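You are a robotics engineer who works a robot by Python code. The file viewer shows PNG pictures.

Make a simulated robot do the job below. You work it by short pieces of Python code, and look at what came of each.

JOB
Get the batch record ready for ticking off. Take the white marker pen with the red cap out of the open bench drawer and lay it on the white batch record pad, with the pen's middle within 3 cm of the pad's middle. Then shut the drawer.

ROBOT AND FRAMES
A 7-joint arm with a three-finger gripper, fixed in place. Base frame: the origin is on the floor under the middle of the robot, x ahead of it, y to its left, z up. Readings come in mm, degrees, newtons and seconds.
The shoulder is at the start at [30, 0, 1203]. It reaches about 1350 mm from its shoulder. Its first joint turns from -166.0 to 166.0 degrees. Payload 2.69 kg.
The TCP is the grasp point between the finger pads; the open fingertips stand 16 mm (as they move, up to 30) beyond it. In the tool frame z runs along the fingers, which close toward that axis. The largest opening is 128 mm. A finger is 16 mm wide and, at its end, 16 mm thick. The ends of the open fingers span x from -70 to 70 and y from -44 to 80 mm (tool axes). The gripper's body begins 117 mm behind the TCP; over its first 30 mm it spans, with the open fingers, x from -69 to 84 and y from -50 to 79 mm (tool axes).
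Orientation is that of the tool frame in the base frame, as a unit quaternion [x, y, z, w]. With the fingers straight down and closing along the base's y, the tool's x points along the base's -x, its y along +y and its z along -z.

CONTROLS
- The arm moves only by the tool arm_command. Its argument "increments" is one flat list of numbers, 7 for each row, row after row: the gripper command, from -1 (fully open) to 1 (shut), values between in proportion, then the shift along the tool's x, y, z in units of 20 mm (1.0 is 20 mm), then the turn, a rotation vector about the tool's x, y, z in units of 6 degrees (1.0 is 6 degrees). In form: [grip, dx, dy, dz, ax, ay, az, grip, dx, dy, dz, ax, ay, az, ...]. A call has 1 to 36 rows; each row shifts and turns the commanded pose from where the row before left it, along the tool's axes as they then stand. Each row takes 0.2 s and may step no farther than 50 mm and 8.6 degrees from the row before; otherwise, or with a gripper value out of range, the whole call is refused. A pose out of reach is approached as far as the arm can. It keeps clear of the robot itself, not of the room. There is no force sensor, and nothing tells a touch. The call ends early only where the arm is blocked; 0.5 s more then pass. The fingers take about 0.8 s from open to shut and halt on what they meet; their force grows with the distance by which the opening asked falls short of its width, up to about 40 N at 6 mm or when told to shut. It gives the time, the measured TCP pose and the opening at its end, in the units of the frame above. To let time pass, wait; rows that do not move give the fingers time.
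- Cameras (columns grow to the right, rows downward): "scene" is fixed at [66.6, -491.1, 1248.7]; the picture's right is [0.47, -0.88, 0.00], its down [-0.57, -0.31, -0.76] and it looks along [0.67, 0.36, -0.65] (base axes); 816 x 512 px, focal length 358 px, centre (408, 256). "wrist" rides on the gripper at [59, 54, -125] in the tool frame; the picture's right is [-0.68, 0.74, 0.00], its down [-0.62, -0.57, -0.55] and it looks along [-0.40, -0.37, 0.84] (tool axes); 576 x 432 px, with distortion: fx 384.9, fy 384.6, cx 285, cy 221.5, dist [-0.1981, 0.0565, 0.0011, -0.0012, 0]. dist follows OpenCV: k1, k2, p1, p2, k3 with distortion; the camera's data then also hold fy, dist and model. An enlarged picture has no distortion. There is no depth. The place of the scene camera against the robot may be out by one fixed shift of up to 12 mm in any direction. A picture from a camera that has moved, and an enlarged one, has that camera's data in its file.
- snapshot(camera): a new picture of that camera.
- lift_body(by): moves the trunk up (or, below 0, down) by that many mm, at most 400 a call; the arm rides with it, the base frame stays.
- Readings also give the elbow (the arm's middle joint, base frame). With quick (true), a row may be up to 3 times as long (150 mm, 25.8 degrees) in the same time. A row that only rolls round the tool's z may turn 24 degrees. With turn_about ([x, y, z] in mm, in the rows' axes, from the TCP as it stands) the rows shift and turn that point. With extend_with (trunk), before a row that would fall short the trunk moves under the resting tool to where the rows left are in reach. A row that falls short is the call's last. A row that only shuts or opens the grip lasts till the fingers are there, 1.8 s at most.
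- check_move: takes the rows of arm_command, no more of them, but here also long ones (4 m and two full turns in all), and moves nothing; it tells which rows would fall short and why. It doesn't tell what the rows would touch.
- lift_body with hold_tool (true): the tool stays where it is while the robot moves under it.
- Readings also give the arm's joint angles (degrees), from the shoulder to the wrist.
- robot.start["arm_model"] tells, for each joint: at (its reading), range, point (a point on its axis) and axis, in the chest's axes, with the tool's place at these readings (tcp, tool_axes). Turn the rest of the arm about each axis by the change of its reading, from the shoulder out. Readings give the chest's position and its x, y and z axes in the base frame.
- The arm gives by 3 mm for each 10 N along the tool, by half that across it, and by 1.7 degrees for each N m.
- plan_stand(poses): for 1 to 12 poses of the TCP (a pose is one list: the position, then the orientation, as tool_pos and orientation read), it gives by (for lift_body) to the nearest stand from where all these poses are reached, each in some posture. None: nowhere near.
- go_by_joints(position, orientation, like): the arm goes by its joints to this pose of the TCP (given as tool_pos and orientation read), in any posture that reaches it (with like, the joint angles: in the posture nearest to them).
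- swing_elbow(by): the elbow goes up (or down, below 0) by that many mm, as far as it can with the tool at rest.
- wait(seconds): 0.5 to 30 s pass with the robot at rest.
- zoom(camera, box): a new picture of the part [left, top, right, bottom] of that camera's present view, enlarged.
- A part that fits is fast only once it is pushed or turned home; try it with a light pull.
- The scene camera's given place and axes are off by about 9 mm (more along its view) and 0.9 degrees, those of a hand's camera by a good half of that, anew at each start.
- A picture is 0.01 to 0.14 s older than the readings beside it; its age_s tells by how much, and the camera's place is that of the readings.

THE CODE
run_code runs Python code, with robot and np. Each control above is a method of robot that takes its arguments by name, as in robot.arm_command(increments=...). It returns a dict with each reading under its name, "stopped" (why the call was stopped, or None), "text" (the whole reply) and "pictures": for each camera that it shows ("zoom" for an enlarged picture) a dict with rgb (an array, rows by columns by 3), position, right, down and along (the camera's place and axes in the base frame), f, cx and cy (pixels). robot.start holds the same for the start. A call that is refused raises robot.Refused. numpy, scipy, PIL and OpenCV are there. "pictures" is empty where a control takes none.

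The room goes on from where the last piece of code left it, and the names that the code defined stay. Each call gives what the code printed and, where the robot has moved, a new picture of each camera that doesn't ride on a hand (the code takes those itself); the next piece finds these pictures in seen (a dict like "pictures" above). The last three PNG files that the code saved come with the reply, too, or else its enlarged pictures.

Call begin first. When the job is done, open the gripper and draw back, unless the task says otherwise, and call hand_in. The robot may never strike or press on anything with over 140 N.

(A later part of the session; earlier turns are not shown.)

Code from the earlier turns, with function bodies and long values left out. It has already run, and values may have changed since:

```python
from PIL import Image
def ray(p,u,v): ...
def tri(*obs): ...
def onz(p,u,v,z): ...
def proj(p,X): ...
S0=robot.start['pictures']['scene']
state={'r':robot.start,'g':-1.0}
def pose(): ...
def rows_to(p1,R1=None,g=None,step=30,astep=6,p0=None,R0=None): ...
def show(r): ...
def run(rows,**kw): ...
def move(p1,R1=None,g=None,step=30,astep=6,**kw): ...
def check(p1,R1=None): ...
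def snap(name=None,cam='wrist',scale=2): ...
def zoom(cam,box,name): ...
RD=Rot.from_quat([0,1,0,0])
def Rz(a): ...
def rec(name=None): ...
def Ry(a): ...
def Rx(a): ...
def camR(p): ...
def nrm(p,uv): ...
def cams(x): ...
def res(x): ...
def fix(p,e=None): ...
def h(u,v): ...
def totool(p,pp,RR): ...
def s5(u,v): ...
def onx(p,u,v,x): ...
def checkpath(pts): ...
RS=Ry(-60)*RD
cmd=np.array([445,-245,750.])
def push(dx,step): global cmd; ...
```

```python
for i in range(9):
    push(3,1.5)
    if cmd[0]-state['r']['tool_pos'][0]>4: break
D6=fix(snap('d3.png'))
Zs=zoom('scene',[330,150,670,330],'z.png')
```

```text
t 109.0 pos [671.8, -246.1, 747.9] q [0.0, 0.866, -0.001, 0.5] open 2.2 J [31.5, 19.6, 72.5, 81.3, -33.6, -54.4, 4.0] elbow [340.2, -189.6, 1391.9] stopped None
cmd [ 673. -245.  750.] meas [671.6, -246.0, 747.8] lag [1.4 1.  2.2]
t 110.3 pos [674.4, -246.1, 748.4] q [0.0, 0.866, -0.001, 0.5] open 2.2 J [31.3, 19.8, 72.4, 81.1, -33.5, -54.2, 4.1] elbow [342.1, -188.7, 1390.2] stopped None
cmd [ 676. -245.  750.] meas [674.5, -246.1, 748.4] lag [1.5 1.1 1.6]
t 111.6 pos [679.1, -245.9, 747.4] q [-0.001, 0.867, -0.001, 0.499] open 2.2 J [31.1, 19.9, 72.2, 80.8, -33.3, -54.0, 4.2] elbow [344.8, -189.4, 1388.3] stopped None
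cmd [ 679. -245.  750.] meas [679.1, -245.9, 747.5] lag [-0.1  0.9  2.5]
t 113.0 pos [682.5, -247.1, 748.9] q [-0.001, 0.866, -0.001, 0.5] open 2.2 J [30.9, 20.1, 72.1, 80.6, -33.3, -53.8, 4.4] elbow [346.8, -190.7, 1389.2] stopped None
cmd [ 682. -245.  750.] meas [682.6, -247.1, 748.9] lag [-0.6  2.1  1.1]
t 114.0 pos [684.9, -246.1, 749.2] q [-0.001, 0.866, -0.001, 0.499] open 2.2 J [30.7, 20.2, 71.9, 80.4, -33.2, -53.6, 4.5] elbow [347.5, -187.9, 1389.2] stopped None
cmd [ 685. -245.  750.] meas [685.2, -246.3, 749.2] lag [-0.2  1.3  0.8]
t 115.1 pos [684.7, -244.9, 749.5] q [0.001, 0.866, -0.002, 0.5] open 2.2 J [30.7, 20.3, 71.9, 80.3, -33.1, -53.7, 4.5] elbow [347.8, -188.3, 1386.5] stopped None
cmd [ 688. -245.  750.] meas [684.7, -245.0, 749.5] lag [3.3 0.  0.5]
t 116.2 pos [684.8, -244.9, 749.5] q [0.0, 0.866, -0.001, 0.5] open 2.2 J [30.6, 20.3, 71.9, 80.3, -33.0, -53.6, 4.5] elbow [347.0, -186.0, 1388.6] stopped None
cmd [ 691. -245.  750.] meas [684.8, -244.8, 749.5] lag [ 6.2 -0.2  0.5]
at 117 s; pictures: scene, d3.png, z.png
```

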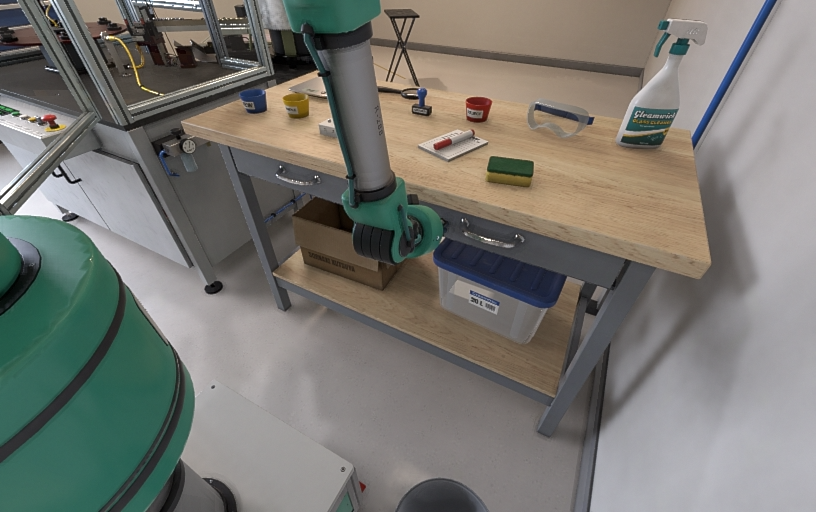

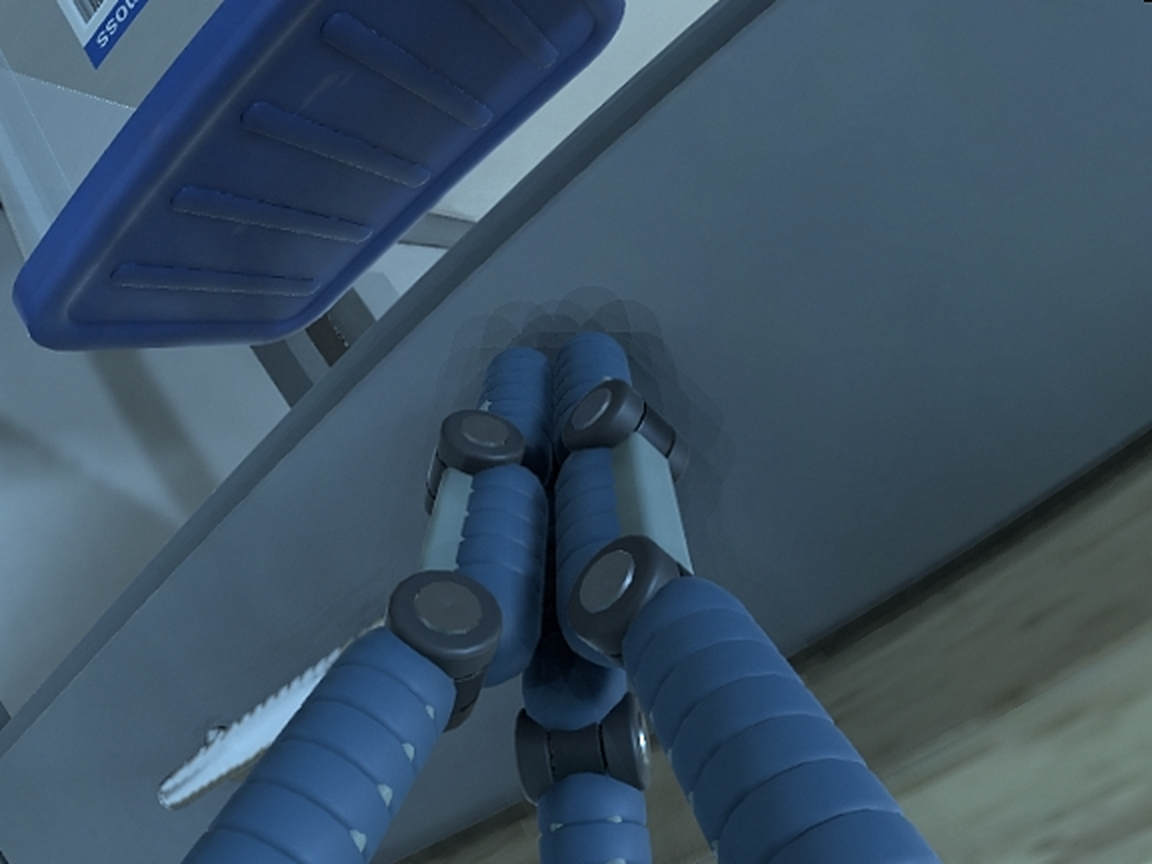

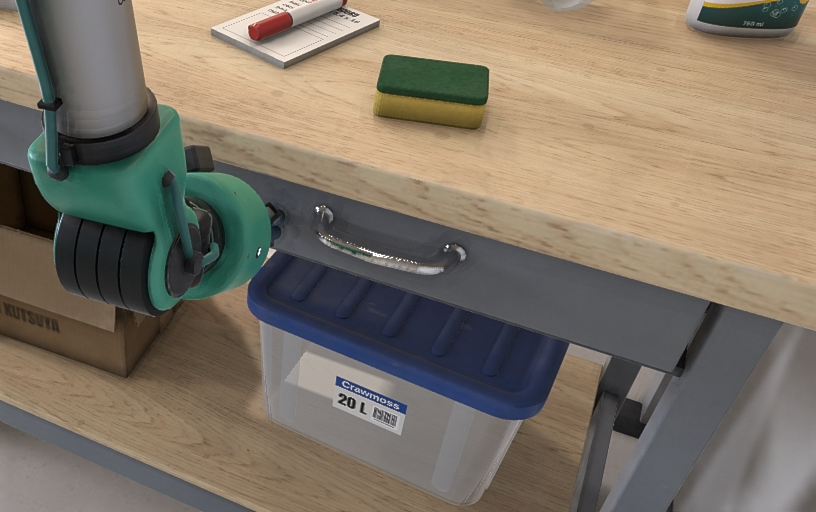

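```python
push(-20,4);push(-130,15)
r=move([520,-150,820],Ry(-50)*RD,g=-1,step=15,astep=3);state['r']=robot.wait(seconds=1)
E1=fix(snap('e1.png'))
r=move([520,-40,860],Ry(-45)*RD,g=-1,step=15,astep=3);state['r']=robot.wait(seconds=1)
E2=fix(snap('e2.png'))
Zs=zoom('scene',[220,100,660,330],'z.png')
```

```text
t 118.2 pos [671.3, -247.6, 750.4] q [-0.001, 0.866, -0.001, 0.5] open 2.2 J [31.6, 19.5, 72.4, 81.6, -33.7, -54.5, 4.0] elbow [343.3, -191.6, 1389.4] stopped None
cmd [ 671. -245.  750.] meas [671.3, -247.6, 750.4] lag [-0.3  2.6 -0.4]
t 120.9 pos [541.4, -244.5, 750.0] q [-0.001, 0.866, -0.002, 0.5] open 2.2 J [42.3, 13.9, 77.5, 91.1, -41.2, -61.9, -2.2] elbow [279.5, -228.1, 1397.8] stopped None
cmd [ 541. -245.  750.] meas [541.5, -244.7, 749.8] lag [-0.5 -0.3  0.2]
t 123.3 pos [519.7, -150.6, 820.6] q [0.001, 0.906, -0.003, 0.423] open 127.4 J [28.3, -0.5, 72.9, 108.4, -27.4, -50.7, -0.8] elbow [271.3, -130.1, 1509.3] stopped None
t 126.3 pos [519.8, -38.3, 860.1] q [0.005, 0.923, -0.003, 0.384] open 127.4 J [7.3, -7.0, 68.5, 116.4, -7.0, -43.1, 0.4] elbow [257.3, -27.3, 1561.8] stopped None
at 127 s; pictures: scene, e1.png, e2.png, z.png
```

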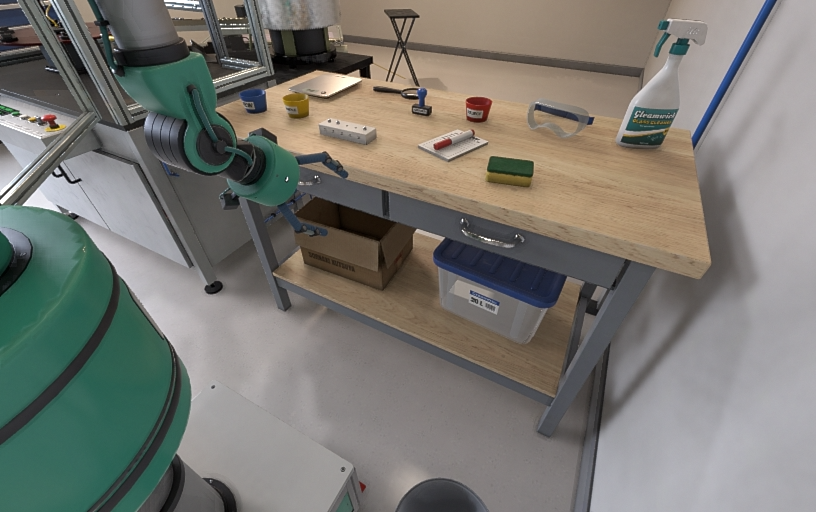

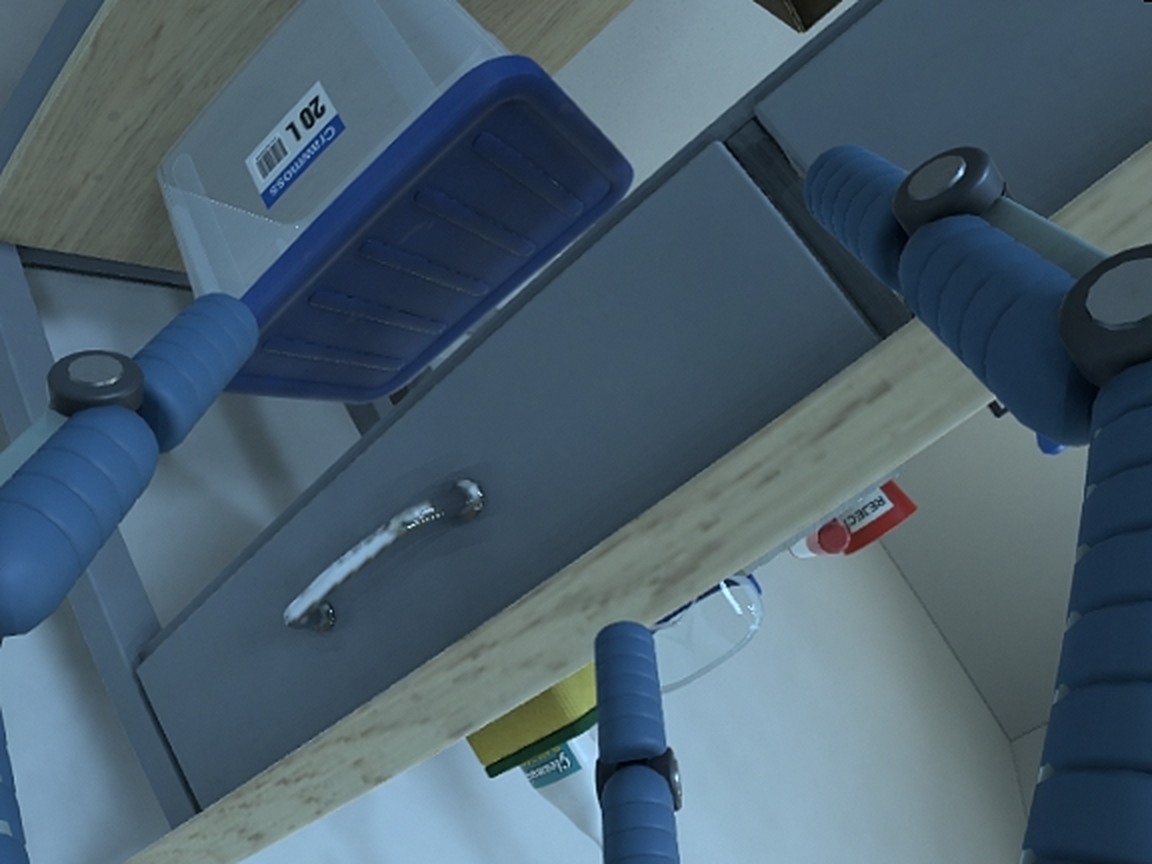

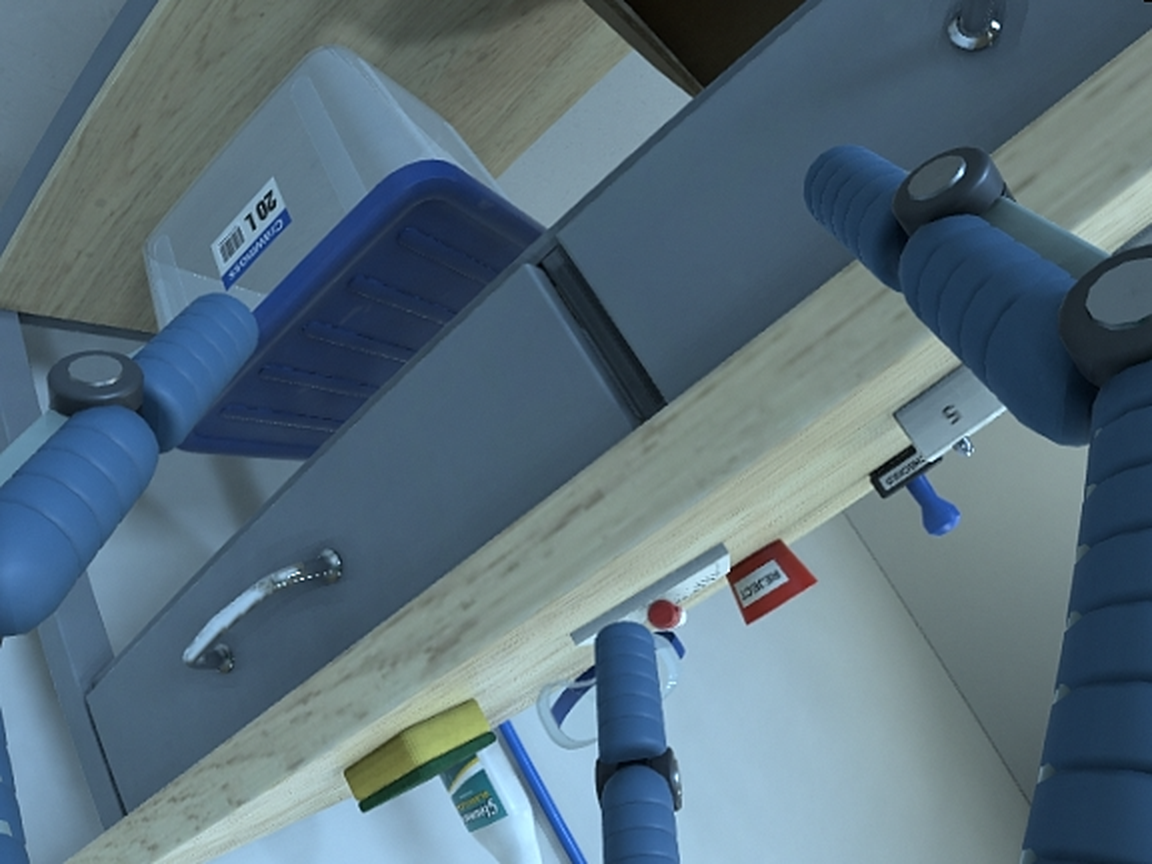

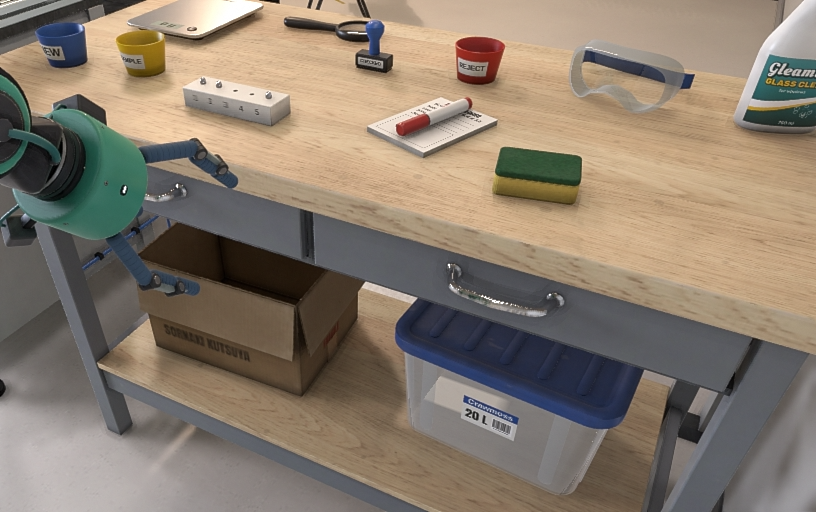

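```python
print('right front corner',tri((E1,*h(719,141)),(E2,*h(528,264))),'left front corner',tri((E1,*h(754,109)),(E2,*h(555,235))))
r=move([510,-120,1020],Ry(-45)*RD,g=-1,step=20,astep=3);state['r']=robot.wait(seconds=3)
S1=snap(None,'scene')
Image.fromarray(np.vstack([S0['rgb'][0:360,160:740],S1['rgb'][0:360,160:740]])).resize((1160,1440),Image.LANCZOS).save('cmp.png')
Zs=zoom('scene',[400,110,520,185],'z.png')
```

```text
right front corner (array([715.1, -91.1, 703.1]), array([0.5, 0.5])) left front corner (array([713.1, -70.1, 702.8]), array([0.2, 0.2]))
t 129.5 pos [510.5, -121.3, 1020.7] q [-0.001, 0.923, 0.002, 0.384] open 127.4 J [23.5, -16.5, 45.4, 131.4, -37.4, -28.1, 16.9] elbow [116.7, -39.4, 1682.1] stopped None
at 132 s; pictures: scene, cmp.png, z.png
```

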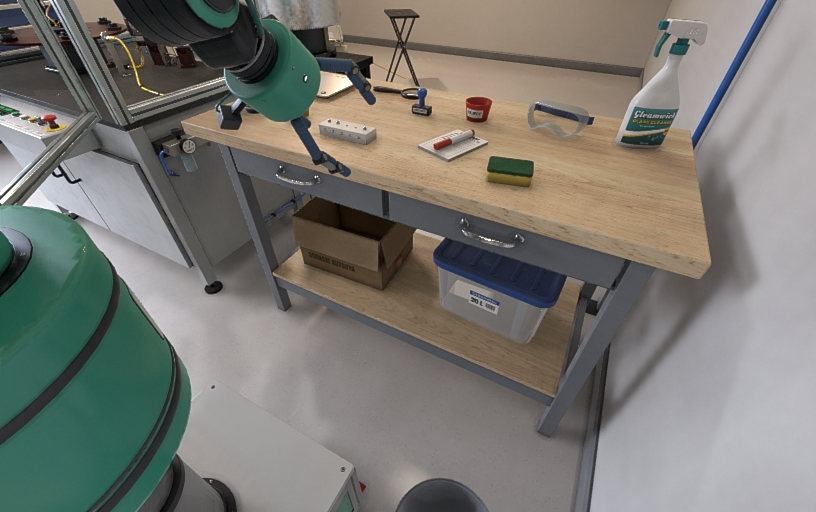

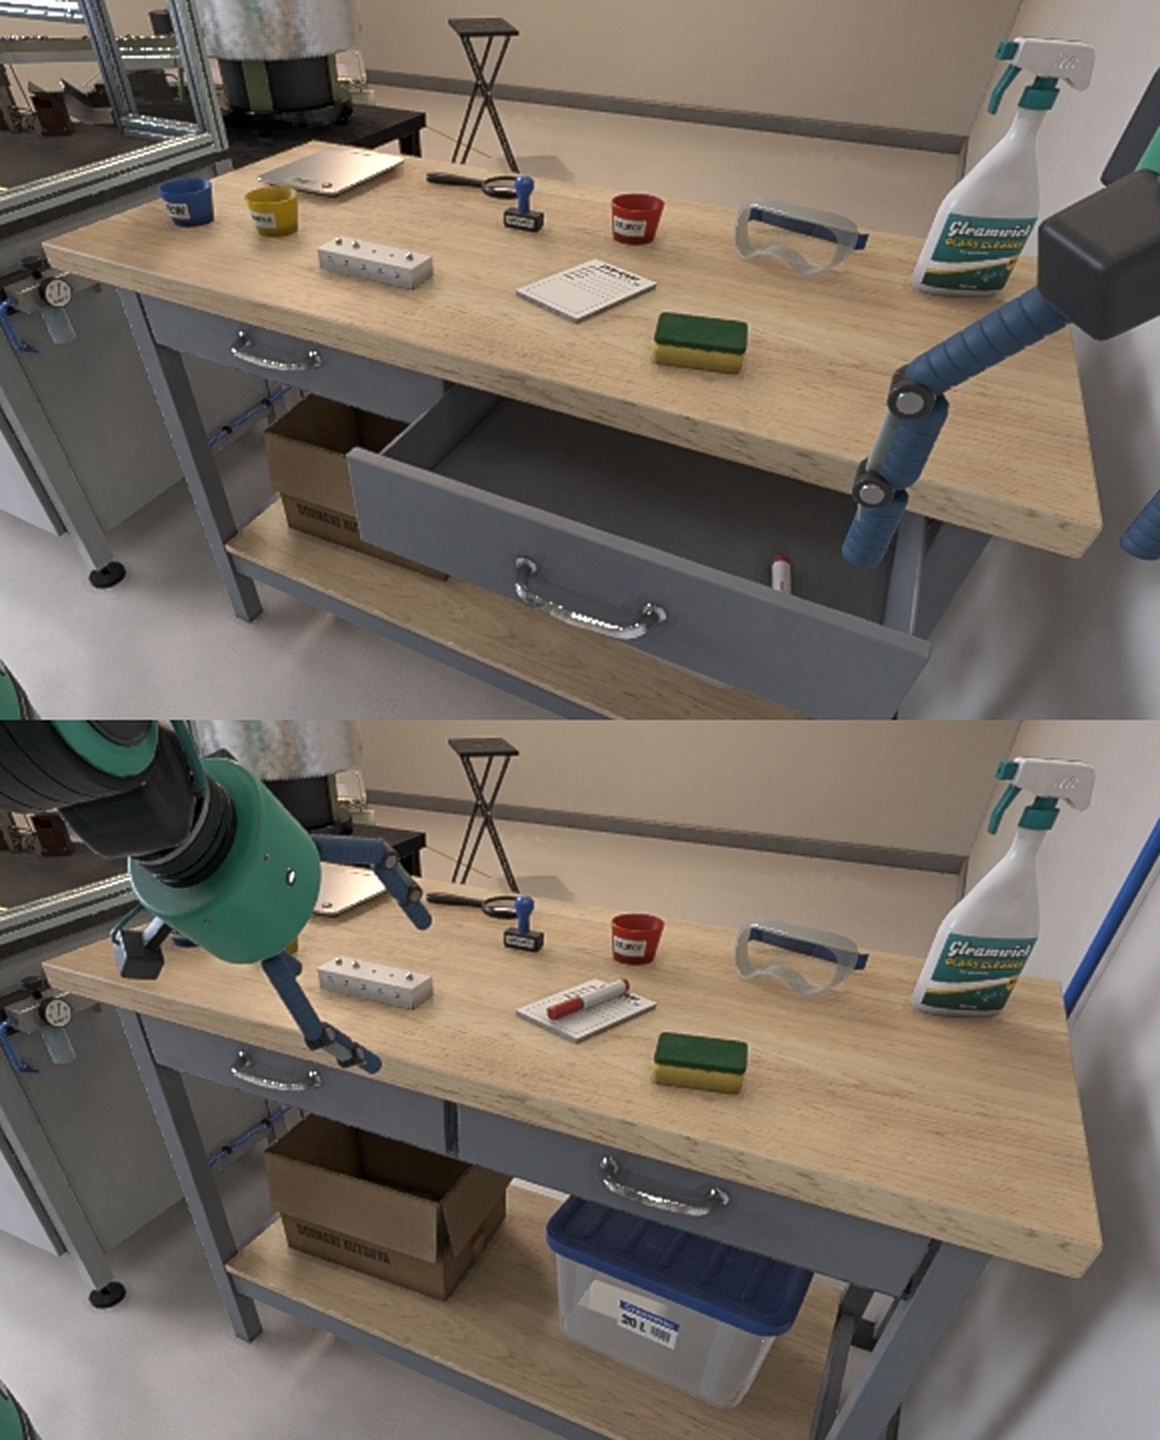

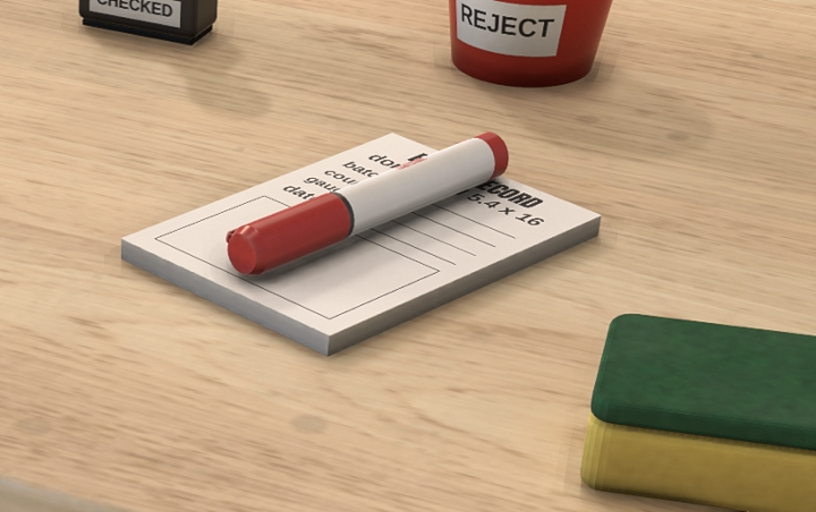

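Request:
hand_in()

```text
Handed in.
```

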